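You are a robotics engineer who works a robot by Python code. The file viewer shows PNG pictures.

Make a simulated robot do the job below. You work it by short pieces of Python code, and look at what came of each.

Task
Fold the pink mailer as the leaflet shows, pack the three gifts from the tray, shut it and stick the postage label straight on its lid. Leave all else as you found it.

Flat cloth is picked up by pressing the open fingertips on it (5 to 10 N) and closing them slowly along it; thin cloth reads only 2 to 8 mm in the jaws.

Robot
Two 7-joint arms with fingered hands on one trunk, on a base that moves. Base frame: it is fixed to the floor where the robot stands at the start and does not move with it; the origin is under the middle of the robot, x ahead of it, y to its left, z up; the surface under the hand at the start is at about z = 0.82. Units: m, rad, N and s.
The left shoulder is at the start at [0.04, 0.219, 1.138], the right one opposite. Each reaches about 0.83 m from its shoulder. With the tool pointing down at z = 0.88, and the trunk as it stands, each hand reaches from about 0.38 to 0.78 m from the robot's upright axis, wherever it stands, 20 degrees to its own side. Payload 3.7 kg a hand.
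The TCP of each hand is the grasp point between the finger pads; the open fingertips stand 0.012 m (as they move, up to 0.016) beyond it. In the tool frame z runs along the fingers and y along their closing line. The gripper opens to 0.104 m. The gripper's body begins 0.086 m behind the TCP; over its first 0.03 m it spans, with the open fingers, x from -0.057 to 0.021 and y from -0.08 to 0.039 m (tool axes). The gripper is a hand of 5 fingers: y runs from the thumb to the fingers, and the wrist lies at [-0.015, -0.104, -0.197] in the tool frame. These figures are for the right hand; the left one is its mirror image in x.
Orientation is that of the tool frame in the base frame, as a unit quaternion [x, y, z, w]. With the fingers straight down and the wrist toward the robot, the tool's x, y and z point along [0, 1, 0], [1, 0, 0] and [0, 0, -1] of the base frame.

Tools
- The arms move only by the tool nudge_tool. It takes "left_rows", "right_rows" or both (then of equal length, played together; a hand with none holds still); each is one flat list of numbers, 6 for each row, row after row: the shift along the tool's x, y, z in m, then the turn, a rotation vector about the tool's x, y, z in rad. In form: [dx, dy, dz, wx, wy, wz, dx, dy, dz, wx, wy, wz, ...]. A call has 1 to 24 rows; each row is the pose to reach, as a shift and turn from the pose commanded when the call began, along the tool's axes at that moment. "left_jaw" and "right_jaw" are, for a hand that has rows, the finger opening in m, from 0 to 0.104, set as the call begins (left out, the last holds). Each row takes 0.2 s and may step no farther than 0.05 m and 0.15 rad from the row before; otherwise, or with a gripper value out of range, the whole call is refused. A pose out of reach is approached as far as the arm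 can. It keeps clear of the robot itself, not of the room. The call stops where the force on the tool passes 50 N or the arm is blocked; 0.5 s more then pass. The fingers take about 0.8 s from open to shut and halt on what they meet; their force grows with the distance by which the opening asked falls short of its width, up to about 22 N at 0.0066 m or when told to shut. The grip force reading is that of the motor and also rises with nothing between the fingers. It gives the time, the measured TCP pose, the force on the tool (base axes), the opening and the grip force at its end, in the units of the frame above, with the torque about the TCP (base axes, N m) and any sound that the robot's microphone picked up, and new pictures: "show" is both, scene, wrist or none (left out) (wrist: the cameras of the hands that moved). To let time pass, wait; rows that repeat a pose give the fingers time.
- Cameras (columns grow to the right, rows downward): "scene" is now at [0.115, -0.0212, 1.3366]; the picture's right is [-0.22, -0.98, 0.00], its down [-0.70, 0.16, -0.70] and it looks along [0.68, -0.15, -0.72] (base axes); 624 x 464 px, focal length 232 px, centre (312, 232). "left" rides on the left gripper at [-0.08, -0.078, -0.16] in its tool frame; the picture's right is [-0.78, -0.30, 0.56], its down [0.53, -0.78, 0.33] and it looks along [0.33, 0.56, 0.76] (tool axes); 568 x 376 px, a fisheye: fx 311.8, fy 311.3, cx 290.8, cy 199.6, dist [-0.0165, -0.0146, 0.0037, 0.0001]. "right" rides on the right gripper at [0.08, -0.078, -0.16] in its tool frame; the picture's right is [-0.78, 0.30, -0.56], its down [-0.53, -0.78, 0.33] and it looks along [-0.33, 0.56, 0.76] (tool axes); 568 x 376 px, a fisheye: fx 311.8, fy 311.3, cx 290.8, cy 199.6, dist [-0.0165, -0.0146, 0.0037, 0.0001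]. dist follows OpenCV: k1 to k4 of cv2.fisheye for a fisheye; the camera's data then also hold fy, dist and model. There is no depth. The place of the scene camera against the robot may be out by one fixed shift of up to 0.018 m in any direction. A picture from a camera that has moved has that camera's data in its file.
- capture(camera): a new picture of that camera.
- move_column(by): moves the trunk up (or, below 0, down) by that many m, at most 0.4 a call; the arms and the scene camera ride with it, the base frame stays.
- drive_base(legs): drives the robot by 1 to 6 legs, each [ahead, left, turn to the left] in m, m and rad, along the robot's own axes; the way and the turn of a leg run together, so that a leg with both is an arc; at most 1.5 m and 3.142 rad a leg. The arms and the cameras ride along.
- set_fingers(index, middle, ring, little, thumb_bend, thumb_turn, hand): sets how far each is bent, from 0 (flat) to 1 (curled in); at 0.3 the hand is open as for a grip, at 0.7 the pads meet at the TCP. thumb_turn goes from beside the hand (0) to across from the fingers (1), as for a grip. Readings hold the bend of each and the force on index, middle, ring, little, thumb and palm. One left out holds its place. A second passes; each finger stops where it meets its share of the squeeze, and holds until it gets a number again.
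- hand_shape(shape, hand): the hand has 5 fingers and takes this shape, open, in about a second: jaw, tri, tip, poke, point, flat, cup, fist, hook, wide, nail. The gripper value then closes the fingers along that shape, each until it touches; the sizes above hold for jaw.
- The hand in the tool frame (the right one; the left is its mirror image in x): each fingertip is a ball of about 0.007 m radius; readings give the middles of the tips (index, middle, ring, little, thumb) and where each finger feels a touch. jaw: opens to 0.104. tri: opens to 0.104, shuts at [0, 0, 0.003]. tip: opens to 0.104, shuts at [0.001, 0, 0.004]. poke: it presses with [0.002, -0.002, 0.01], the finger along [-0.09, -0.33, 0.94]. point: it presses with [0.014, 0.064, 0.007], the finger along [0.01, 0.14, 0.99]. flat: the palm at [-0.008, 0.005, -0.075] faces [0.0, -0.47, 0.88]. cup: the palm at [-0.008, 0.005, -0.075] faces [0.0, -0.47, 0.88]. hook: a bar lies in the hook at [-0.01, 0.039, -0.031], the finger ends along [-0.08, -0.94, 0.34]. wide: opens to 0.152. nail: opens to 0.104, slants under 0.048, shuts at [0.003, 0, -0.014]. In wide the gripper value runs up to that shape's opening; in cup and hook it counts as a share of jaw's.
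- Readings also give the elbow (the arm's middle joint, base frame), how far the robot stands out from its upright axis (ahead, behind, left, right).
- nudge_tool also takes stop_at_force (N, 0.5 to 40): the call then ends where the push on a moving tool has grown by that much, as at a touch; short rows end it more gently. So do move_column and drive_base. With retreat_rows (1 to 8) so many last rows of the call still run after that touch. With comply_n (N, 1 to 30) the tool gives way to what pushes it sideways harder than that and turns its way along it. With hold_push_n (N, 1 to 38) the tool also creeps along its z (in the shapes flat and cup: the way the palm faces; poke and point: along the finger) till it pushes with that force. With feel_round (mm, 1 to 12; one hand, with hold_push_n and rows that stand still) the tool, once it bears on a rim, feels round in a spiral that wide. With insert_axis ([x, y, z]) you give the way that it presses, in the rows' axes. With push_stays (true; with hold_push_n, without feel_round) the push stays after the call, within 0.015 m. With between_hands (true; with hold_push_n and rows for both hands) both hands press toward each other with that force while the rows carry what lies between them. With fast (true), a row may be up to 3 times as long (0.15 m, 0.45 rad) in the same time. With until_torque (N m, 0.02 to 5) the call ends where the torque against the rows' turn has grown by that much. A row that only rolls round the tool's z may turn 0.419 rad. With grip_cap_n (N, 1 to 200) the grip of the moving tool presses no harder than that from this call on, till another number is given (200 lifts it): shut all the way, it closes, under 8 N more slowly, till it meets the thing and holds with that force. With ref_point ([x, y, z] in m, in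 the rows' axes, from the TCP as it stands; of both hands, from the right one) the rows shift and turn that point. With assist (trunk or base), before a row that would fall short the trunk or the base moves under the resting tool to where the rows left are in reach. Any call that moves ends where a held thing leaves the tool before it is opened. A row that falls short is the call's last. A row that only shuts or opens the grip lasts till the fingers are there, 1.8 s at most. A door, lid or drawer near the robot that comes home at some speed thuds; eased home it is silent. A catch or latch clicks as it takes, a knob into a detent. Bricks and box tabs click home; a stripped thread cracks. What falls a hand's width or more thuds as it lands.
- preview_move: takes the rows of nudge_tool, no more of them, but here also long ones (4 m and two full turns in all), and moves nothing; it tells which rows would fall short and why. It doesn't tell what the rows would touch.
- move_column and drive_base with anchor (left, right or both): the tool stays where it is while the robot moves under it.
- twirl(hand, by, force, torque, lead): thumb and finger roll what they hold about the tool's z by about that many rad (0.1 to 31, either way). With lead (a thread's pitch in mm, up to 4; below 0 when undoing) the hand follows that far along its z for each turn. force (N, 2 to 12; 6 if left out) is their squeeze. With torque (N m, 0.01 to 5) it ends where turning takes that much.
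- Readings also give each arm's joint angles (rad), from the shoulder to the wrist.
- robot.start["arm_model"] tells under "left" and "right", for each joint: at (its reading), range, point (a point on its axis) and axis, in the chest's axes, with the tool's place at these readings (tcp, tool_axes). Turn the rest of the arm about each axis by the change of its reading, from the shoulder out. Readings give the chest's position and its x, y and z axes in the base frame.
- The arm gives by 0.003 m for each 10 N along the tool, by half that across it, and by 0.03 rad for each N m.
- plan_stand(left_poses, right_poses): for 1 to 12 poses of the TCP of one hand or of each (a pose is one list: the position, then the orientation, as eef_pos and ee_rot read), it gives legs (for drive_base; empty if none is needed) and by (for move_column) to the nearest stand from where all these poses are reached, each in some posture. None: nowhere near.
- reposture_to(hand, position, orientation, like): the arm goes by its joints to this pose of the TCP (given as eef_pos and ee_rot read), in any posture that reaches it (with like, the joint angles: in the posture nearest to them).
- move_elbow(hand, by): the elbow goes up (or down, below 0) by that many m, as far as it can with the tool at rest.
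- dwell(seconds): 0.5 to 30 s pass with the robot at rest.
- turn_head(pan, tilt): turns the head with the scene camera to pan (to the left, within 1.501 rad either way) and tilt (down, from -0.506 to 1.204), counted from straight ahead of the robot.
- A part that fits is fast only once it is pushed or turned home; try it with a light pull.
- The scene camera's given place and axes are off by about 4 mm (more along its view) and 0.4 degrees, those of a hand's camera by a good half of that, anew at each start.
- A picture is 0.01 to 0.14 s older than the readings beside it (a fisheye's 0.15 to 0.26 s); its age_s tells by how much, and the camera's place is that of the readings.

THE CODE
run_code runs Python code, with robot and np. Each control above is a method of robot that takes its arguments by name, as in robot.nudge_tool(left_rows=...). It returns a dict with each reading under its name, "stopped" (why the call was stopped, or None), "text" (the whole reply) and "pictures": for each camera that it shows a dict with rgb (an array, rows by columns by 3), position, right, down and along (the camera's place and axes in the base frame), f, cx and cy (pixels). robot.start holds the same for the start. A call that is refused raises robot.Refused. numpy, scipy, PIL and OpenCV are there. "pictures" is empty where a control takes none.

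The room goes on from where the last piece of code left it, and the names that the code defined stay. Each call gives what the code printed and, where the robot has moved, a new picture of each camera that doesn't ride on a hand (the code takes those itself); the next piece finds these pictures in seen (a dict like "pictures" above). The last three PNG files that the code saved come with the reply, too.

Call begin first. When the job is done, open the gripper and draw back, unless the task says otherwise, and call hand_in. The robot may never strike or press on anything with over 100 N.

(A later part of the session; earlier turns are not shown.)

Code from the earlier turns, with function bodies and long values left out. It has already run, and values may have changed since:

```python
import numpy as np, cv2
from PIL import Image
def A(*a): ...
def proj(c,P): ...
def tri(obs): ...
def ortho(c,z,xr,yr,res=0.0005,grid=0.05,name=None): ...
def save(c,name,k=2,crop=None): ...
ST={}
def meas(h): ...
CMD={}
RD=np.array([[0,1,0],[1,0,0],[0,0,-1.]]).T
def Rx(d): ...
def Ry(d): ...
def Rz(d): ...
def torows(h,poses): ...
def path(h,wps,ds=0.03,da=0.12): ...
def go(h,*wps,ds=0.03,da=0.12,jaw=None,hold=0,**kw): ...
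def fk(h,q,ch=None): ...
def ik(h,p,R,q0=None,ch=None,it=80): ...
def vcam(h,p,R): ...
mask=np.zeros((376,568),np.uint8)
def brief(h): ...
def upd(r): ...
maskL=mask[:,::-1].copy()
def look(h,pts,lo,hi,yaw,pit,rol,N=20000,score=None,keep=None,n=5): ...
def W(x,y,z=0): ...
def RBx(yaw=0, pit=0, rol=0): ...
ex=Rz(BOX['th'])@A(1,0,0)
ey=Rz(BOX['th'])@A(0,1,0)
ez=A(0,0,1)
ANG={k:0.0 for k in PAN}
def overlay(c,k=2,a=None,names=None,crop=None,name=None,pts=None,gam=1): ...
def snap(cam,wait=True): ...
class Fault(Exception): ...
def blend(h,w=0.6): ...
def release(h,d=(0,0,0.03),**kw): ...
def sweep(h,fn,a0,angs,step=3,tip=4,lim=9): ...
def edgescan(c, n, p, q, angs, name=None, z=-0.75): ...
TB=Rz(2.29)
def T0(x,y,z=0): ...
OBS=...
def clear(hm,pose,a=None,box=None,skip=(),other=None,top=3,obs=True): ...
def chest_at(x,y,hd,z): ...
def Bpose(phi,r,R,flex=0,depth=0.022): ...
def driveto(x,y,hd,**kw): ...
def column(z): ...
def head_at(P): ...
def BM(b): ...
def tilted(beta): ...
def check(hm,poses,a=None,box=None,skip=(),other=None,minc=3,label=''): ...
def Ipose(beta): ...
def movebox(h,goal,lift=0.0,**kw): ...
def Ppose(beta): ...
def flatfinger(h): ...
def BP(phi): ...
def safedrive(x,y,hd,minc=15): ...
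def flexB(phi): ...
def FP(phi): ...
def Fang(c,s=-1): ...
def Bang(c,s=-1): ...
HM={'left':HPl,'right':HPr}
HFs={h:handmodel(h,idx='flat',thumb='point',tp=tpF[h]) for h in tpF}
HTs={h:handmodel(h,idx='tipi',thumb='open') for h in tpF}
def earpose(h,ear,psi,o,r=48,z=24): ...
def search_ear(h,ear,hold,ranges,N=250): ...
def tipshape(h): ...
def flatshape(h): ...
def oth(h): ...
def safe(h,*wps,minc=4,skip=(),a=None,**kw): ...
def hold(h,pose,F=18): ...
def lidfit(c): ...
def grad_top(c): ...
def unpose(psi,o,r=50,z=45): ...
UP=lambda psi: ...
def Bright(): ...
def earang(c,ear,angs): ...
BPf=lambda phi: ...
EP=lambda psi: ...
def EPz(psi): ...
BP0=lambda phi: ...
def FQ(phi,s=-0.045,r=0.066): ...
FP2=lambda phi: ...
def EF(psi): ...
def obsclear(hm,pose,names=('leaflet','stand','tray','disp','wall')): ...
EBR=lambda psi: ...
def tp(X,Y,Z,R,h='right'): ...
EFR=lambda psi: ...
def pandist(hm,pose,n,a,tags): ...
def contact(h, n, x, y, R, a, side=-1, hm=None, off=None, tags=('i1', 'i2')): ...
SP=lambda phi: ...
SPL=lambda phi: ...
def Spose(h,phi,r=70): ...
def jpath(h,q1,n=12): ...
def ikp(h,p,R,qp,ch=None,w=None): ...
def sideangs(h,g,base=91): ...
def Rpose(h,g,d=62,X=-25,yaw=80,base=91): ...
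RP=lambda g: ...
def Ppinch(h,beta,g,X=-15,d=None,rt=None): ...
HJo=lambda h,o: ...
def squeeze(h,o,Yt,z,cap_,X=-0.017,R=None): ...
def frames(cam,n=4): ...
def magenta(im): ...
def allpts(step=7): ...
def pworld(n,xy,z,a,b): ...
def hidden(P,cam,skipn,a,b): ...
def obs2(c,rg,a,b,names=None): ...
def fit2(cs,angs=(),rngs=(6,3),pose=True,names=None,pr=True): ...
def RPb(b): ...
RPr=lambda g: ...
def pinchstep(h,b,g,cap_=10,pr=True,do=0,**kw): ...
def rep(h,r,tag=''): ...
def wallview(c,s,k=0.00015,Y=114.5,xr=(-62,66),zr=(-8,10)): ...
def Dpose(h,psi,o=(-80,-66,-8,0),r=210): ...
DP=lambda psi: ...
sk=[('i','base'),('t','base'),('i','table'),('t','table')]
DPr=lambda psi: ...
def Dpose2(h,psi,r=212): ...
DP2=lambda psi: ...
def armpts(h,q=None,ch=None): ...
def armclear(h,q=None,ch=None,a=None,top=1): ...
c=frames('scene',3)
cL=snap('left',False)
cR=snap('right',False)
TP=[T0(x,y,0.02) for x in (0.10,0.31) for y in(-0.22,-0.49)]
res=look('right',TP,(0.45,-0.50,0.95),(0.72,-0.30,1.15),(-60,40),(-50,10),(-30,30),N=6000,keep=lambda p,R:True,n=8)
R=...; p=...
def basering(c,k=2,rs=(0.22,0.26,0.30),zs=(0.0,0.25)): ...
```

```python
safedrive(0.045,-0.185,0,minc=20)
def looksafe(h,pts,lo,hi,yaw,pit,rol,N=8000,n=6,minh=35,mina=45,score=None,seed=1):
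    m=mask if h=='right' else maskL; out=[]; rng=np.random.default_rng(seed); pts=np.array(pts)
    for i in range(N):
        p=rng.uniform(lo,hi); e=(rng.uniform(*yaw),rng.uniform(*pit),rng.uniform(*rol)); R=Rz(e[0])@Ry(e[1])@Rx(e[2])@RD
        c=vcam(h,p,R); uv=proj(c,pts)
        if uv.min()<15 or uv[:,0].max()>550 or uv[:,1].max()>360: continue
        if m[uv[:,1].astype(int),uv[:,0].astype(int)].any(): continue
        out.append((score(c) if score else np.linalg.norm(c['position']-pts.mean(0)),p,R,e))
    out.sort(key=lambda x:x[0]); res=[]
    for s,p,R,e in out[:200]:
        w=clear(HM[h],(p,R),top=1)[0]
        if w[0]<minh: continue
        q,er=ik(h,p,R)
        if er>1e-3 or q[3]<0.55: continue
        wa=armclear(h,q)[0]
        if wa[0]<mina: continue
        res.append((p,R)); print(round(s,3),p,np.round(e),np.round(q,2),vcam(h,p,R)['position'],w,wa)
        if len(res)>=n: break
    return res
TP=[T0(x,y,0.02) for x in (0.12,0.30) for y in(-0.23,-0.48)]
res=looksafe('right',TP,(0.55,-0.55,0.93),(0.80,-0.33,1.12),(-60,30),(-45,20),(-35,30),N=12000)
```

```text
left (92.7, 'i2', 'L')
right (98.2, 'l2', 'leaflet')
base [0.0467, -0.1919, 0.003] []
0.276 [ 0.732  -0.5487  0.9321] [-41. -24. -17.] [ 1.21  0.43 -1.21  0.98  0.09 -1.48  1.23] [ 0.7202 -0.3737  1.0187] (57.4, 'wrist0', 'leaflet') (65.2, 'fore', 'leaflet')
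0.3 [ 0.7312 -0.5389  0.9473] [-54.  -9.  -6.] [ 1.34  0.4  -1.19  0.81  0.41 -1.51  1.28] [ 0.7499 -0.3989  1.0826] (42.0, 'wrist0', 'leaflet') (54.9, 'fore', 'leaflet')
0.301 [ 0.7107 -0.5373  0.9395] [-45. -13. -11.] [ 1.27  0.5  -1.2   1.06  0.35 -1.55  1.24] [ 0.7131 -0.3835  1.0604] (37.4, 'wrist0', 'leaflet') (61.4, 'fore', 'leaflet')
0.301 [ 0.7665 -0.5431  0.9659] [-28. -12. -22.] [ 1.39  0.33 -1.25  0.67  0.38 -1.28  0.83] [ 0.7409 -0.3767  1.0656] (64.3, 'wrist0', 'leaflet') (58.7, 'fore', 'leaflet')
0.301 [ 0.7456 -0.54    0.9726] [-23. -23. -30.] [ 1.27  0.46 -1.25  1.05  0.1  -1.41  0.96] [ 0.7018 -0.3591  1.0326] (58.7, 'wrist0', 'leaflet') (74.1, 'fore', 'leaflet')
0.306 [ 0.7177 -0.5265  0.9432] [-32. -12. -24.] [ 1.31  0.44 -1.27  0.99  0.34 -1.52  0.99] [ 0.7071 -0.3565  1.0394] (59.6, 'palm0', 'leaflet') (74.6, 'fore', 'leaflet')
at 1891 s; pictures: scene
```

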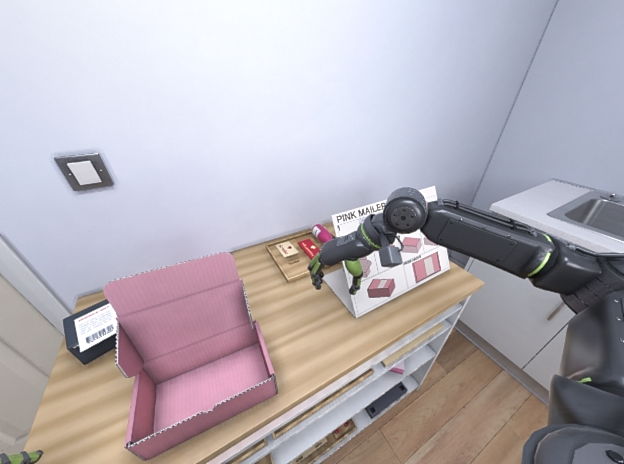

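```python
OBS['strut']=(T0(0.025,-0.535,0.0),TB,A(0.06,0.215,0.14))
OBS['gifts']=(T0(0.215,-0.36,0.0),TB,A(0.09,0.125,0.065))
def safe2(h,*wps,minc=12,mina=25,skip=(),dry=False,ds=0.025,**kw):
    P=path(h,wps,ds=0.02,da=0.1); q=np.array(ST[h+'_joint angles']); wa=(999,)
    for p,R in P:
        q,e=ik(h,p,R,q); wa=min(wa,armclear(h,q)[0])
    wh=min(clear(HM[h],p,skip=skip,other=oth(h),top=1)[0] for p in P)
    r=robot.preview_move(**{h+'_rows':torows(h,[(np.array(x[0]),x[1]) for x in wps])}); ok='every row' in r['text']
    if dry or not ok or wh[0]<minc or wa[0]<mina:
        print('hand',wh,'arm',wa,r['text'].split('\n')[0])
        if dry: return
        raise Fault('not safe')
    for w in wps:
        seg=path(h,[w],ds=0.07,da=0.35)
        for s in seg:
            r=go(h,s,ds=ds,quiet=True,**kw); blend(h); ac=armclear(h)[0]
            if r['stopped']: return r
            if ac[0]<mina*0.6: raise Fault('arm near %s'%(ac,))
    print('ok hand',wh,'arm planned',wa,'now',armclear(h)[0]); return r
RW=lambda yaw,pit=0,rol=0: Rz(yaw)@Ry(-pit)@Rx(rol)@RD
V1=(A(0.66,-0.45,0.97),RW(-22,12,-18))
safe2('right',(A(0.50,-0.42,1.01),RW(10,5,0)),(A(0.58,-0.42,0.99),RW(-10,10,-8)),V1)
G1=frames('right',3); save(G1,'a.png',2)
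safe2('right',res[5])
G2=frames('right',3); save(G2,'b.png',2)
safe2('right',res[0])
G3=frames('right',3); save(G3,'c.png',2)
```

```text
hand (-3.8, 'cam1', 'T') arm (44.0, 'fore', 'T') every row is in reach
Traceback (most recent call last):
  File "code162", line 22, in <module>
    safe2('right',(A(0.50,-0.42,1.01),RW(10,5,0)),(A(0.58,-0.42,0.99),RW(-10,10,-8)),V1)
    ~~~~~^^^^^^^^^^^^^^^^^^^^^^^^^^^^^^^^^^^^^^^^^^^^^^^^^^^^^^^^^^^^^^^^^^^^^^^^^^^^^^^
  File "code162", line 12, in safe2
    raise Fault('not safe')
Fault: not safe
at 1891 s; pictures: scene
```

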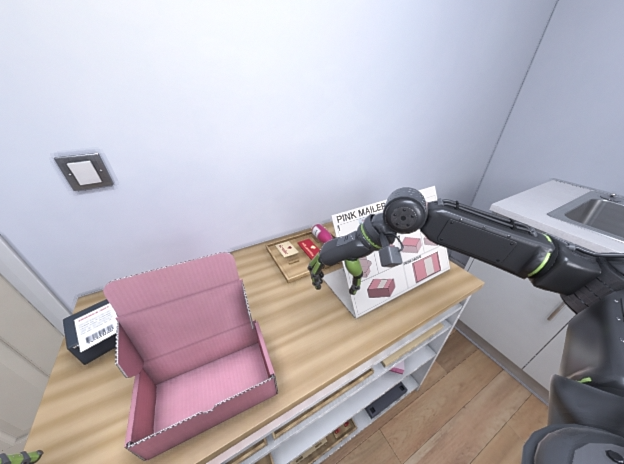

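```python
Wp=[(A(0.52,-0.43,1.02),RW(15,5,0)),(A(0.62,-0.435,1.02),RW(0,10,-3)),(A(0.71,-0.46,1.0),RW(-12,12,-8))]
safe2('right',*Wp,res[5],dry=True)
safe2('right',*Wp)
G1=frames('right',3); save(G1,'a.png',2)
safe2('right',res[5])
G2=frames('right',3); save(G2,'b.png',2)
safe2('right',res[0])
G3=frames('right',3); save(G3,'c.png',2)
```

```text
hand (17.8, 't3', 'strut') arm (74.6, 'fore', 'leaflet') every row is in reach
ok hand (52.0, 'palm0', 'leaflet') arm planned (103.5, 'fore', 'leaflet') now (104.6, 'fore', 'leaflet')
ok hand (17.8, 't3', 'strut') arm planned (74.7, 'fore', 'leaflet') now (75.4, 'fore', 'leaflet')
hand (11.9, 't3', 'strut') arm (64.9, 'fore', 'leaflet') every row is in reach
Traceback (most recent call last):
  File "code163", line 7, in <module>
    safe2('right',res[0])
    ~~~~~^^^^^^^^^^^^^^^^
  File "code162", line 12, in safe2
    raise Fault('not safe')
Fault: not safe
at 1900 s; pictures: scene, a.png, b.png
```

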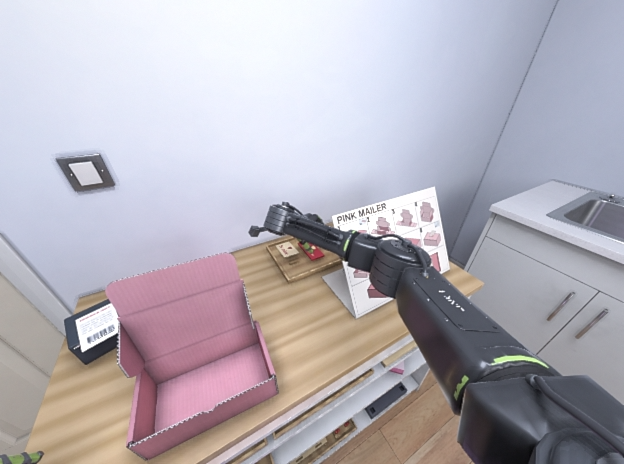

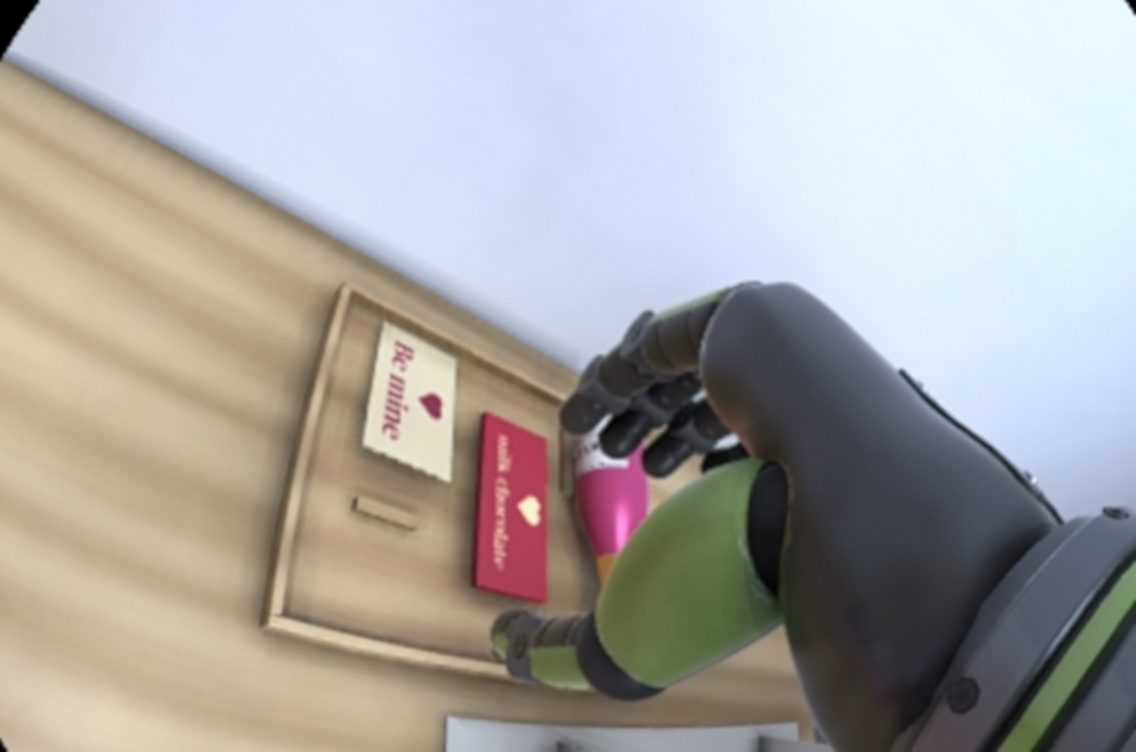

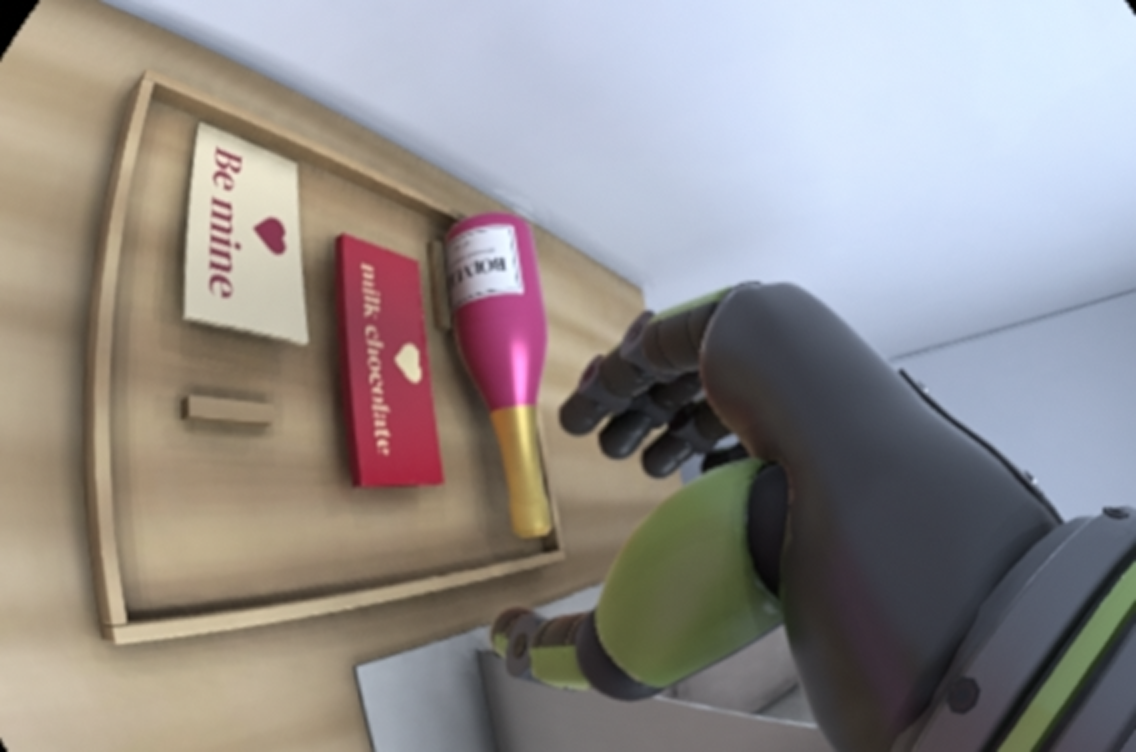

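```python
def T0i(p): return (np.array(p)-T0(0,0,0))@TB
def u2(u,v,k=2): return ((u+0.5)/k-0.5,(v+0.5)/k-0.5)
def tri2(*obs):
    p,e=tri([(c,*u2(u,v)) for c,u,v in obs]); return p,e
for nm,a_,b_ in [('card FL',(385,322),(200,122)),('card FR',(457,360),(297,163)),('card NR',(449,481),(308,345)),('card NL',(363,445),(184,318)),
                 ('choc FL',(487,413),(343,234)),('choc FR',(546,438),(419,261)),('choc NR',(545,602),(443,484)),('choc NL',(477,585),(360,486)),
                 ('rail L',(357,497),(188,397)),('rail R',(417,516),(273,405)),('tray FL',(344,284),(147,72)),('tray NL',(266,622),(113,626))]:
    p,e=tri2((G1,*a_),(G2,*b_)); print(nm,p,T0i(p),e)
print(G1['position'],G2['position'])
save(G2,'a.png',5,crop=(70,40,290,280))
ortho(G2,0.84,(0.66,0.95),(-0.74,-0.40),res=0.0004,grid=0.02,name='b.png');
```

```text
card FL [ 0.8905 -0.448   0.8372] [ 0.2946 -0.2425  0.0172] [0.001, 0.001]
card FR [ 0.9032 -0.5122  0.8256] [ 0.3048 -0.3071  0.0056] [0.0008, 0.0008]
card NR [ 0.7973 -0.5061  0.848 ] [ 0.1992 -0.2968  0.028 ] [0.0004, 0.0004]
card NL [ 0.794  -0.448   0.8514] [ 0.1982 -0.2386  0.0314] [0.0003, 0.0003]
choc FL [ 0.863  -0.5341  0.8382] [ 0.2638 -0.3274  0.0182] [0.0007, 0.0007]
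choc FR [ 0.8605 -0.5799  0.8461] [ 0.2594 -0.373   0.0261] [0.0009, 0.0009]
choc NR [ 0.7464 -0.5891  0.8409] [ 0.145  -0.3777  0.0209] [0.0003, 0.0003]
choc NL [ 0.7443 -0.5376  0.8395] [ 0.145  -0.3261  0.0195] [0.0008, 0.0008]
rail L [ 0.7709 -0.4565  0.8385] [ 0.1748 -0.2462  0.0185] [0.0003, 0.0003]
rail R [ 0.7723 -0.4927  0.8414] [ 0.1747 -0.2824  0.0214] [0.0001, 0.0001]
tray FL [ 0.8859 -0.4101  0.8546] [ 0.2916 -0.2044  0.0346] [0.0008, 0.0008]
tray NL [ 0.6942 -0.4268  0.8232] [ 0.0993 -0.2134  0.0032] [0.0014, 0.0014]
[ 0.6302 -0.3417  1.1229] [ 0.7075 -0.3632  1.0353]
at 1900 s; pictures: a.png, b.png
```

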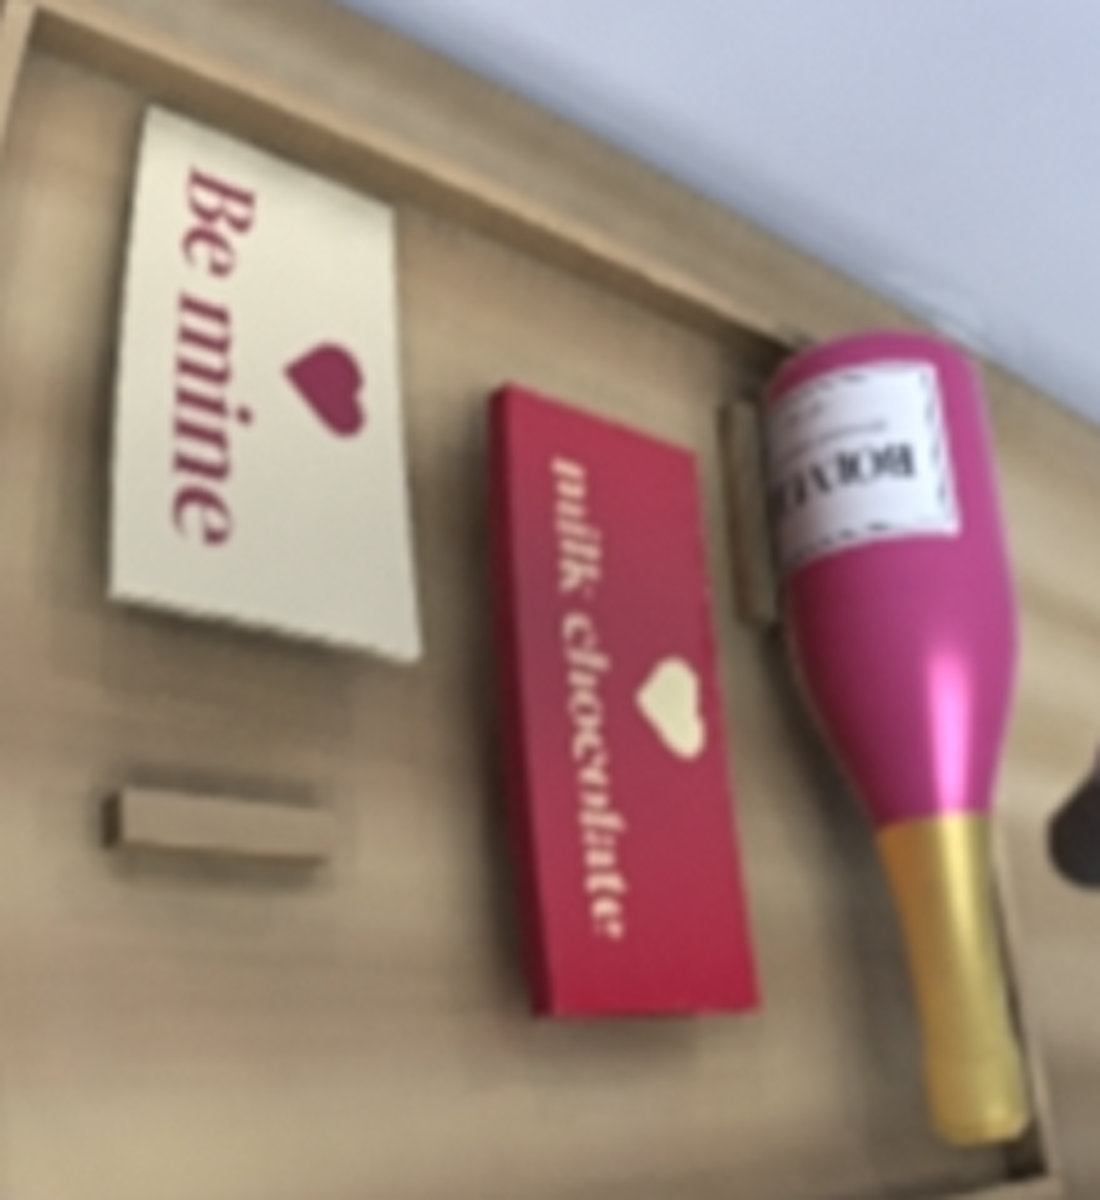

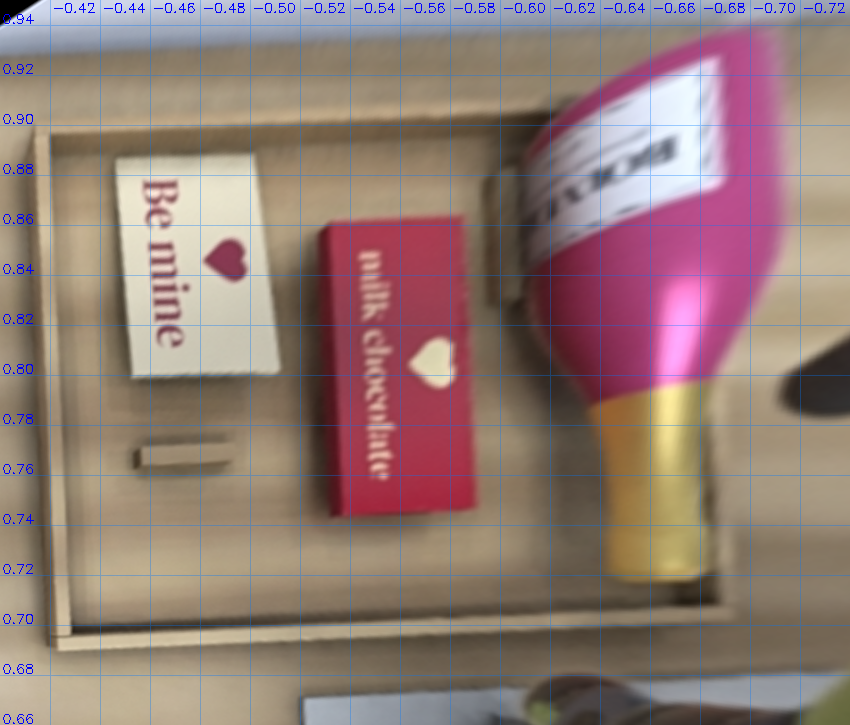

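```python
import inspect
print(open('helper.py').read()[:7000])
print(OBS.keys()); print(OBS['tray'],OBS['gifts'],OBS['strut'],OBS['leaflet'],OBS['stand'])
c=snap('right'); save(c,'a.png'); save(G1,'b.png'); save(G2,'c.png')
print(brief('right'), ST['right_joint angles'])
```

```text
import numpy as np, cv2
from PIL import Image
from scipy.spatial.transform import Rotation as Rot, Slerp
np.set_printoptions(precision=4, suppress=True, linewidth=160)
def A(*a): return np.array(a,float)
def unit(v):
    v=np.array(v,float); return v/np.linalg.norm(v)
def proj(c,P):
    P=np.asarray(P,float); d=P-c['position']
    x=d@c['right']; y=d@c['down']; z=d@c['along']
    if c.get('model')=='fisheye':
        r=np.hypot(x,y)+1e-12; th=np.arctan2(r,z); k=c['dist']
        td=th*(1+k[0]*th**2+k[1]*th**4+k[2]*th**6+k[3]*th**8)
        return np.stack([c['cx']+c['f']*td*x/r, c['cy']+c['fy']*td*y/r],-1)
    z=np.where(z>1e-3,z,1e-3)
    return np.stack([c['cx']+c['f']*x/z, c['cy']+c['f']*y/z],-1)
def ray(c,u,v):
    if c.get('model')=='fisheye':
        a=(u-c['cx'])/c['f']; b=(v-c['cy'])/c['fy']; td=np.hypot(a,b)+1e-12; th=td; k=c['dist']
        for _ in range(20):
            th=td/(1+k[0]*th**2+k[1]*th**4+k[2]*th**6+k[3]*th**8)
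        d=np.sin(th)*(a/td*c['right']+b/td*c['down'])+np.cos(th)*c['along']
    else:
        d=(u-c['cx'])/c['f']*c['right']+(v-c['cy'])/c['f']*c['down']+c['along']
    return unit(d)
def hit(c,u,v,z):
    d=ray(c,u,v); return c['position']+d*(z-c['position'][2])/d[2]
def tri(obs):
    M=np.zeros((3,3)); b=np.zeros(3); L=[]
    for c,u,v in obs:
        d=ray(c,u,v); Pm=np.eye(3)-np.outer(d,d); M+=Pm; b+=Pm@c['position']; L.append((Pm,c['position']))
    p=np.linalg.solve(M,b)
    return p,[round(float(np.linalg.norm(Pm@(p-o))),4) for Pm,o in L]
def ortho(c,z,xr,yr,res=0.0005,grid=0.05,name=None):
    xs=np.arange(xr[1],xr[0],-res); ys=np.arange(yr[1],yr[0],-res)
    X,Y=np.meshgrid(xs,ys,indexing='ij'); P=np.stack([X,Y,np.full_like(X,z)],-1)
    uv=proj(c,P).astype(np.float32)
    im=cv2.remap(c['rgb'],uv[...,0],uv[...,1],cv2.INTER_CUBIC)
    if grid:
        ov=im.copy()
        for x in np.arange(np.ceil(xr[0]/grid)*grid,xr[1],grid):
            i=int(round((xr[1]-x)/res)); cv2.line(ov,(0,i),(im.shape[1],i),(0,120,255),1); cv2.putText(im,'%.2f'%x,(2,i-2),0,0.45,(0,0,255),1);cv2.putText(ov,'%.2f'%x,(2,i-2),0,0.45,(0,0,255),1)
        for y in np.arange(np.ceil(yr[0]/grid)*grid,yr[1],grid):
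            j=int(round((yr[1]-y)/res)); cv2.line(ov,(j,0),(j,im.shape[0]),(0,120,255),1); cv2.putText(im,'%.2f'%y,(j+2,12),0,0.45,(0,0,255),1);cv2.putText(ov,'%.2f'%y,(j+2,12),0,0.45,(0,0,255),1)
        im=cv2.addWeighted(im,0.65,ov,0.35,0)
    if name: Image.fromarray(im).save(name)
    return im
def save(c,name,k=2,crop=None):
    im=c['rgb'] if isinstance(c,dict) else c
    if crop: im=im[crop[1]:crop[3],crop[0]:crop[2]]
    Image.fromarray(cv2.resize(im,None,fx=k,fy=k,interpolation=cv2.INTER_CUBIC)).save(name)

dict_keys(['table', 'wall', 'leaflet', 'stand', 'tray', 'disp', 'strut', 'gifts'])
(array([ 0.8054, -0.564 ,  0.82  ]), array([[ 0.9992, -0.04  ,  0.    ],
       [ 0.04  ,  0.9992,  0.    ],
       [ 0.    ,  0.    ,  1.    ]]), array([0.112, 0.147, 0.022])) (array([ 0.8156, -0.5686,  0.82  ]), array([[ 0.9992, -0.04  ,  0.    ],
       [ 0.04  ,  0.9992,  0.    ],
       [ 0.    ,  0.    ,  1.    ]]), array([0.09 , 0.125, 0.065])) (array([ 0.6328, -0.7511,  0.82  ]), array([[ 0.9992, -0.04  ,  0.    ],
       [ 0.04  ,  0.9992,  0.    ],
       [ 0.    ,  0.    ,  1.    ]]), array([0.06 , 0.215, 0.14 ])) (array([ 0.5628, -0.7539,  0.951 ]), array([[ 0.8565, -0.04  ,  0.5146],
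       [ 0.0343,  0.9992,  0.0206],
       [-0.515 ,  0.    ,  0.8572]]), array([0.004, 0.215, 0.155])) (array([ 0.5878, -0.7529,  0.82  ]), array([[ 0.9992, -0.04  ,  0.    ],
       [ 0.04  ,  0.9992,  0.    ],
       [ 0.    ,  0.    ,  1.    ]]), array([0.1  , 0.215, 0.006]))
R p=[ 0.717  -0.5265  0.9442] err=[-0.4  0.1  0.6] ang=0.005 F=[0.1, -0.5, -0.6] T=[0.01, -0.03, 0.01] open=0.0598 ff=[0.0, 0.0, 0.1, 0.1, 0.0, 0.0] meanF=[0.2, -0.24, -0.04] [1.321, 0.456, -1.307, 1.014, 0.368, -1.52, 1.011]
at 1900 s; pictures: scene, a.png, b.png, c.png
```

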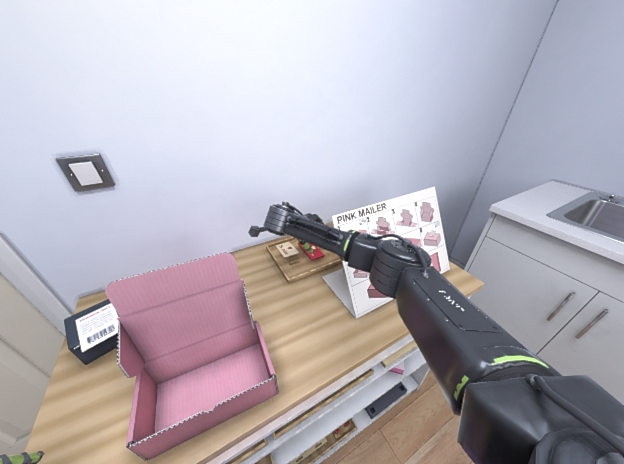

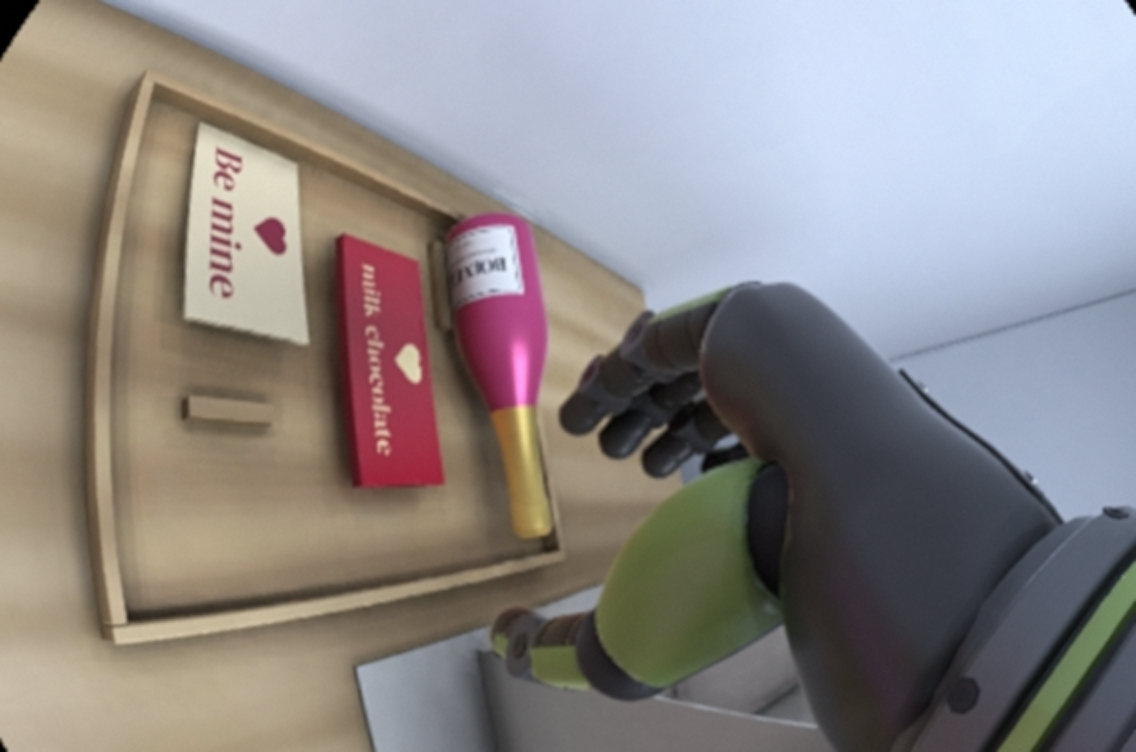

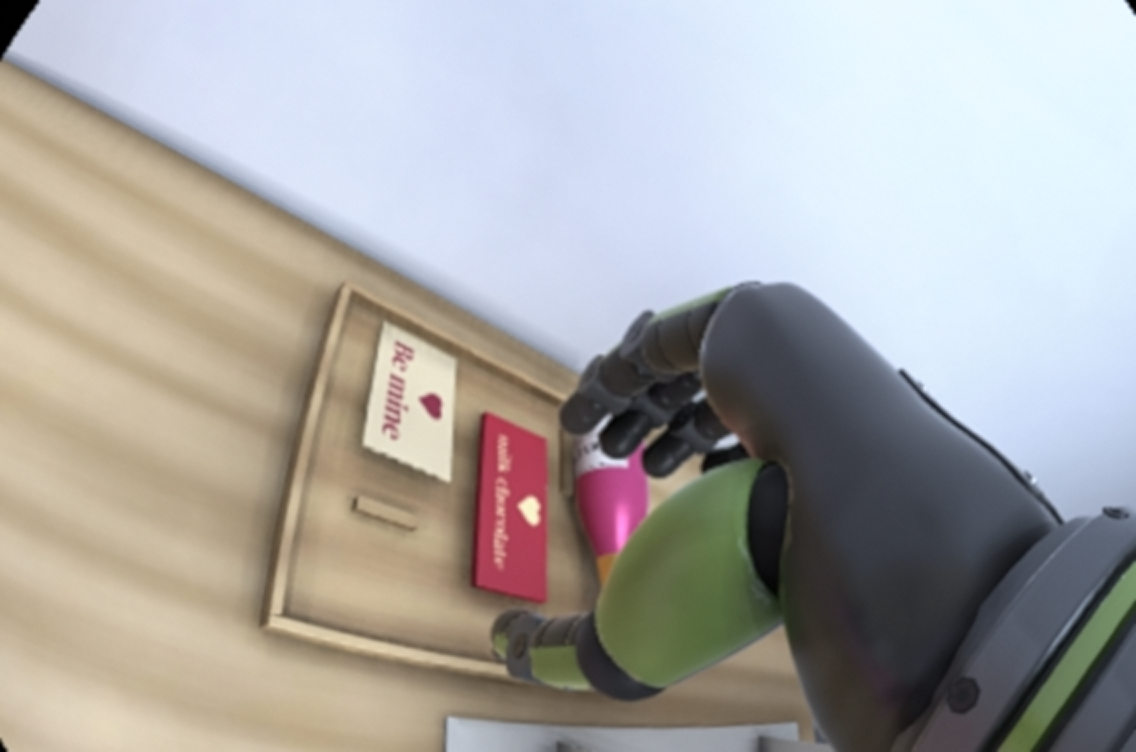

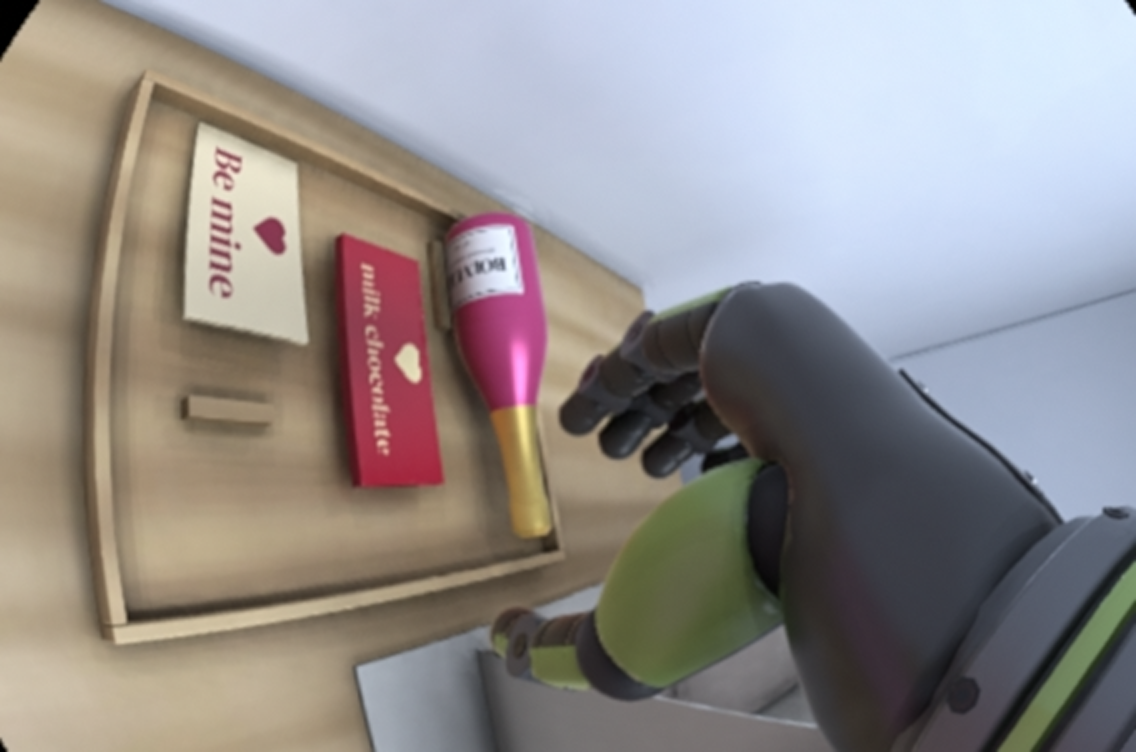

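```python
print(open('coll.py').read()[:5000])
p,R=meas('right')
for d in (A(0.07,0.02,0.02),A(0.09,0.0,0.02)):
    safe2('right',(p+d,R),dry=True)
```

```text
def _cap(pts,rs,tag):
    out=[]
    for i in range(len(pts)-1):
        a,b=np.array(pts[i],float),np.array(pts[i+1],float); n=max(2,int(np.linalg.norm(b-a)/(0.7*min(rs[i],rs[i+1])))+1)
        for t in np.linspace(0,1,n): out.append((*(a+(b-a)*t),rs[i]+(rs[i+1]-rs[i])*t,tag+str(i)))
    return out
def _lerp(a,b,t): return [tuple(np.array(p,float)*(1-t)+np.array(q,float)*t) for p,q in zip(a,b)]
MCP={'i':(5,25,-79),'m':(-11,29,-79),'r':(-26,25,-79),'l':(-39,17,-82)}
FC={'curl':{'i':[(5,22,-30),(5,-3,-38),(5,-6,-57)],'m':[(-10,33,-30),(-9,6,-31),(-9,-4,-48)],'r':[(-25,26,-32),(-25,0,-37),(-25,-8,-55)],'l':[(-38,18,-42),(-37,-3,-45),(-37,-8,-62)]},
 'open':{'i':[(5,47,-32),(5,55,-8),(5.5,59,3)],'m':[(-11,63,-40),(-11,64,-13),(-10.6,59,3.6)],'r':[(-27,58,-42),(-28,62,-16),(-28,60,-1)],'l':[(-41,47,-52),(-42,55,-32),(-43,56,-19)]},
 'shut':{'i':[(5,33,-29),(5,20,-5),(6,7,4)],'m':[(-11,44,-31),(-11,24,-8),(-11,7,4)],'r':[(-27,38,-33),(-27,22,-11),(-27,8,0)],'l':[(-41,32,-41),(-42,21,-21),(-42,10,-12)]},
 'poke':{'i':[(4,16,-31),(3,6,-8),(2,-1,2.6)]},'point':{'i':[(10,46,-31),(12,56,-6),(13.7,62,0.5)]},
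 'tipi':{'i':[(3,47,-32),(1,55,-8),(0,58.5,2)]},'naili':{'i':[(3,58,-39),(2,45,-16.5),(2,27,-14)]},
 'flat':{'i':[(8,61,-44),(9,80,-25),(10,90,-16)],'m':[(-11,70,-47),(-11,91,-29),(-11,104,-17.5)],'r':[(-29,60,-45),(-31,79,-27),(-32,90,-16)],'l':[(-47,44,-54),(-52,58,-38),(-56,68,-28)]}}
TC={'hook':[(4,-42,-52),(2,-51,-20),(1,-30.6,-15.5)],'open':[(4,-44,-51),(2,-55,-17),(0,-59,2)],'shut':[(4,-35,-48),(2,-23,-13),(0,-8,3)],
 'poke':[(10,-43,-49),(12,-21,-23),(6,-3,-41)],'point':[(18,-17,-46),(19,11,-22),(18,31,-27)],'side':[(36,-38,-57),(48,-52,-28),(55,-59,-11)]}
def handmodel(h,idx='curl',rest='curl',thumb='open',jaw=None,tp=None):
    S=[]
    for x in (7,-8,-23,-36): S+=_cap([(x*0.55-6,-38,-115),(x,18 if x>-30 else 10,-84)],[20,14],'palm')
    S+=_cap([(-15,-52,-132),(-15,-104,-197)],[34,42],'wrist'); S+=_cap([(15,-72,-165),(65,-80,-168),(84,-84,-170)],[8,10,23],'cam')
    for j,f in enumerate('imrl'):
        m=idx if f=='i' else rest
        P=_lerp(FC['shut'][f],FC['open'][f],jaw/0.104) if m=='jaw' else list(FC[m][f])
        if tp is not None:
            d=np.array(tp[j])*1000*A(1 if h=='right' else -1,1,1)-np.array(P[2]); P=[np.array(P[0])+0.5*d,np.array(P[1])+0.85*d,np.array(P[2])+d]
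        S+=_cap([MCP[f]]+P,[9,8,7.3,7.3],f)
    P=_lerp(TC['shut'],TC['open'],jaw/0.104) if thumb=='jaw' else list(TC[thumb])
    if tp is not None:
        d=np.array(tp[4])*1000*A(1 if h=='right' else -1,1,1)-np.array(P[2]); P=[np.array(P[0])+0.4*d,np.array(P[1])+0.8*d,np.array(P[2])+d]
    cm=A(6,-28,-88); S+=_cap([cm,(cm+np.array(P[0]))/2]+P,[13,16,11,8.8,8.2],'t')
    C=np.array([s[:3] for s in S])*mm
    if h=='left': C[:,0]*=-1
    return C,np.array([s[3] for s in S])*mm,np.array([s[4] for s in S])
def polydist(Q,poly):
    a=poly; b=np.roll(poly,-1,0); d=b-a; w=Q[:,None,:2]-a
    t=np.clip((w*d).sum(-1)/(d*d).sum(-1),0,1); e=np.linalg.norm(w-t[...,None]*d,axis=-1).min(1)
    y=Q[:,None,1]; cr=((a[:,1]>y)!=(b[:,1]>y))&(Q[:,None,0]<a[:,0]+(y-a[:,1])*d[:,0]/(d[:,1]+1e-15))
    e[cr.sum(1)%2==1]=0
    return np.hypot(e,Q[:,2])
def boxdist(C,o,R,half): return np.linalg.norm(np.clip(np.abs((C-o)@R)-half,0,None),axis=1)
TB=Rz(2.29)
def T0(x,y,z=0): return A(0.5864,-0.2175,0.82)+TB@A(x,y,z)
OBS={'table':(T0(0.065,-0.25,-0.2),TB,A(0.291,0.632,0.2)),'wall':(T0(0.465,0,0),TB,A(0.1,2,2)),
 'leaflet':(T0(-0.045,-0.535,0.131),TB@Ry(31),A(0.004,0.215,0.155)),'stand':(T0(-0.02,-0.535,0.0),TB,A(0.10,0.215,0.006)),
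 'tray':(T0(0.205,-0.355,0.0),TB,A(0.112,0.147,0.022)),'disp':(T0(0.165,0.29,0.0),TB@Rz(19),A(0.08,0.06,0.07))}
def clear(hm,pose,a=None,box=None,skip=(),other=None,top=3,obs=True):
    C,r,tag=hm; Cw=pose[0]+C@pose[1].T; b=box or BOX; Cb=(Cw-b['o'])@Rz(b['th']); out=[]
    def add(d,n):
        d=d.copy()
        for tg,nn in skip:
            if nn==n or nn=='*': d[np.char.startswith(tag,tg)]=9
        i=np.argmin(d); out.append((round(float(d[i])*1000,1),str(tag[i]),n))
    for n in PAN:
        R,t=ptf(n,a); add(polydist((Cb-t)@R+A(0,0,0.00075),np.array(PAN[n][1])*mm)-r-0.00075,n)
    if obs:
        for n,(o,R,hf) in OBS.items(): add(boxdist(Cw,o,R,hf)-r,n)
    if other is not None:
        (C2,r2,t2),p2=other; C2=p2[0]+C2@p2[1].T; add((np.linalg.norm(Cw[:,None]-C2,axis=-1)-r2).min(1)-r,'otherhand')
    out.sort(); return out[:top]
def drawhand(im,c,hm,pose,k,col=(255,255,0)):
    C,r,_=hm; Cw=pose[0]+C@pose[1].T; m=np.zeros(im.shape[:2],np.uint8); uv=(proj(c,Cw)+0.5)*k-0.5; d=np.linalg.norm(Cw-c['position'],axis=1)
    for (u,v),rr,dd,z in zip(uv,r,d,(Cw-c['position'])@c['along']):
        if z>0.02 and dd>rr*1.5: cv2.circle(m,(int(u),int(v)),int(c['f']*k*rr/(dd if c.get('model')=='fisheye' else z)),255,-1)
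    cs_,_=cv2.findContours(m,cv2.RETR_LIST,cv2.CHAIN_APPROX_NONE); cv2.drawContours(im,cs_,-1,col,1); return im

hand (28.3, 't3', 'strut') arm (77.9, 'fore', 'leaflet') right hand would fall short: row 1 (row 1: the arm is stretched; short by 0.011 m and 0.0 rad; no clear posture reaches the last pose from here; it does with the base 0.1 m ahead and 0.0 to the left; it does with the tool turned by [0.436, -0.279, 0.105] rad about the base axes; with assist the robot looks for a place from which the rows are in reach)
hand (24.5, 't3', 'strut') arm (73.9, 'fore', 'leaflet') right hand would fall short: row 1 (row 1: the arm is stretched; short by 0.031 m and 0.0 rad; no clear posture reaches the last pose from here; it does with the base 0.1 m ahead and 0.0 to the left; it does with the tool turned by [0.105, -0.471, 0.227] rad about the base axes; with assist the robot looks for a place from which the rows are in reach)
at 1900 s; pictures: scene
```

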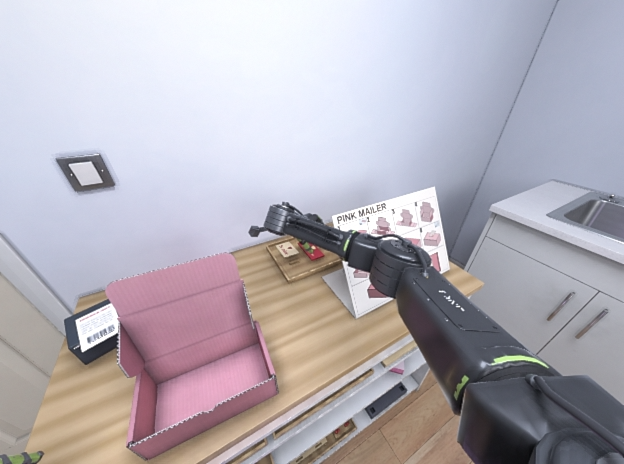

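```python
G2=snap('right')
p,R=meas('right')
safe2('right',(p+A(0.035,0.075,0.0),R),minc=10)
G3=snap('right'); save(G3,'a.png'); print(G1['position'],G2['position'],G3['position'])
```

```text
ok hand (33.6, 't3', 'strut') arm planned (38.6, 'fore', 'T') now (38.0, 'fore', 'T')
[ 0.6302 -0.3417  1.1229] [ 0.7075 -0.3634  1.0353] [ 0.744  -0.2859  1.0328]
at 1903 s; pictures: scene, a.png
```

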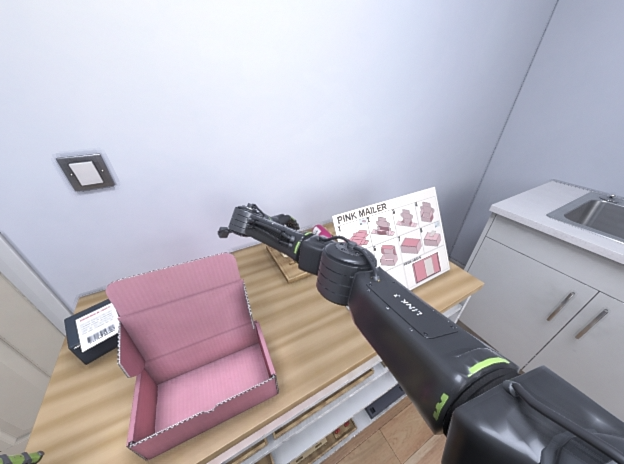

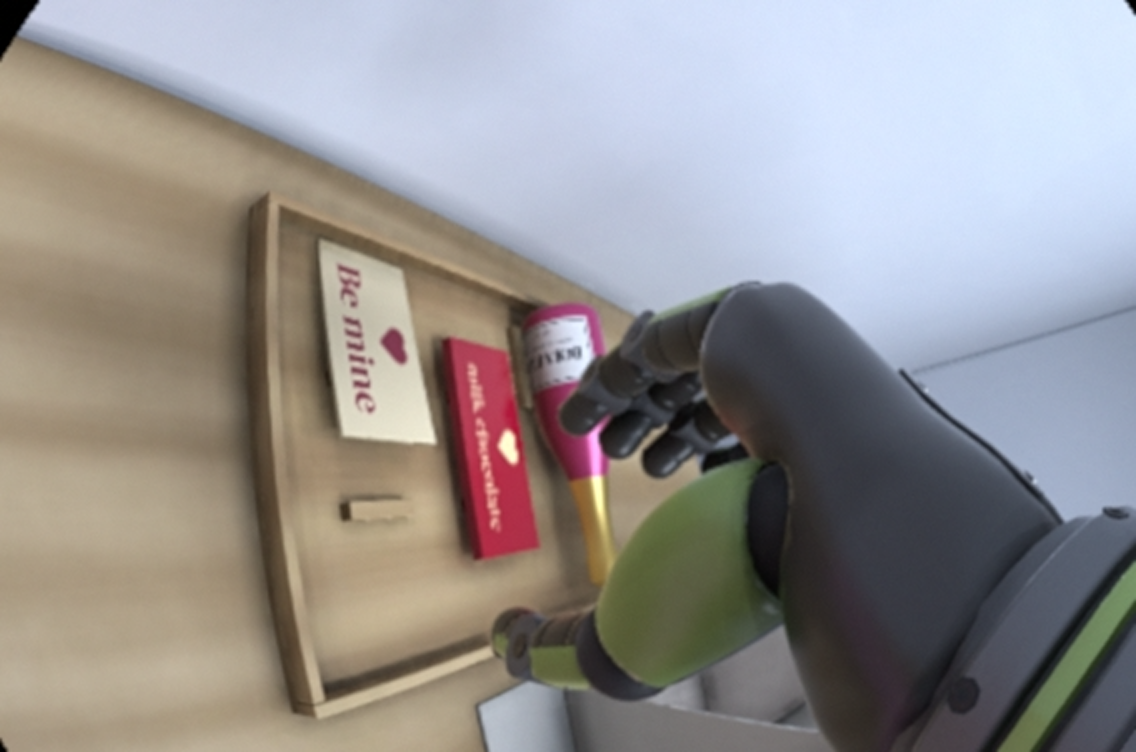

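```python
pts={'card far L':[(G1,386,321),(G2,200,122),(G3,318,238)],'card far R':[(G1,456,361),(G2,297,165),(G3,401,269)],
'card near L':[(G1,363,446),(G2,184,318),(G3,340,436)],'card near R':[(G1,450,482),(G2,308,346),(G3,436,444)],
'choc far L':[(G1,486,412),(G2,344,234),(G3,450,337)],'choc far R':[(G1,546,437),(G2,418,262),(G3,508,353)],
'choc near L':[(G1,476,587),(G2,360,486),(G3,480,558)],'choc near R':[(G1,546,602),(G2,444,484),(G3,539,547)],
'card heart':[(G1,431,407),(G2,271,236),(G3,394,346)],'choc heart':[(G1,529,510),(G2,409,364),(G3,507,446)],
'tray farL':[(G1,345,282),(G2,147,71),(G3,269,192)],'tray nearL':[(G1,270,620),(G2,113,626),(G3,315,705)],
'rail L':[(G1,360,502),(G2,190,407),(G3,349,510)],
'label nearL':[(G2,455,305),(G3,535,392)],'gold':[(G2,513,408),(G3,587,479)],'bottom':[(G2,487,212),(G3,562,303)]}
for k,o in pts.items():
    p,e=tri2(*o); print(k,p,T0i(p),e)
ims=[ortho(c,0.845,(0.68,0.92),(-0.72,-0.40),res=0.0004,grid=0.02) for c in (G2,G3)]
Image.fromarray(np.hstack(ims)).save('a.png')
```

```text
card far L [ 0.9021 -0.4532  0.8245] [ 0.306  -0.2481  0.0045] [0.0019, 0.0011, 0.001]
card far R [ 0.9038 -0.5132  0.8235] [ 0.3053 -0.3081  0.0035] [0.001, 0.001, 0.0002]
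card near L [ 0.8023 -0.4548  0.8352] [ 0.2062 -0.2457  0.0152] [0.001, 0.001, 0.0005]
card near R [ 0.8027 -0.5136  0.8377] [ 0.2043 -0.3045  0.0177] [0.0008, 0.0013, 0.0005]
choc far L [ 0.8637 -0.5342  0.8376] [ 0.2644 -0.3275  0.0176] [0.001, 0.0011, 0.0005]
choc far R [ 0.8636 -0.5833  0.8419] [ 0.2624 -0.3766  0.0219] [0.0019, 0.0016, 0.0007]
choc near L [ 0.7456 -0.5421  0.8333] [ 0.1461 -0.3307  0.0133] [0.0003, 0.0007, 0.0004]
choc near R [ 0.7476 -0.5929  0.8379] [ 0.146  -0.3815  0.0179] [0.0005, 0.0008, 0.0004]
card heart [ 0.8521 -0.4961  0.8313] [ 0.2543 -0.289   0.0113] [0.0007, 0.0009, 0.0002]
choc heart [ 0.8067 -0.5763  0.8371] [ 0.2058 -0.3673  0.0171] [0.001, 0.0014, 0.0006]
tray farL [ 0.909 -0.416  0.832] [ 0.3144 -0.2113  0.012 ] [0.001, 0.001, 0.0001]
tray nearL [ 0.6946 -0.4258  0.8313] [ 0.0998 -0.2125  0.0113] [0.0011, 0.0003, 0.0008]
rail L [ 0.7719 -0.4622  0.8286] [ 0.1756 -0.2519  0.0086] [0.0014, 0.0013, 0.0007]
label nearL [ 0.8453 -0.6137  0.8391] [ 0.2429 -0.4062  0.0191] [0.0013, 0.0013]
gold [ 0.7877 -0.6422  0.8507] [ 0.1841 -0.4324  0.0307] [0.0008, 0.0008]
bottom [ 0.9007 -0.6229  0.862 ] [ 0.2978 -0.4177  0.042 ] [0.0, 0.0]
at 1903 s; pictures: a.png
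```

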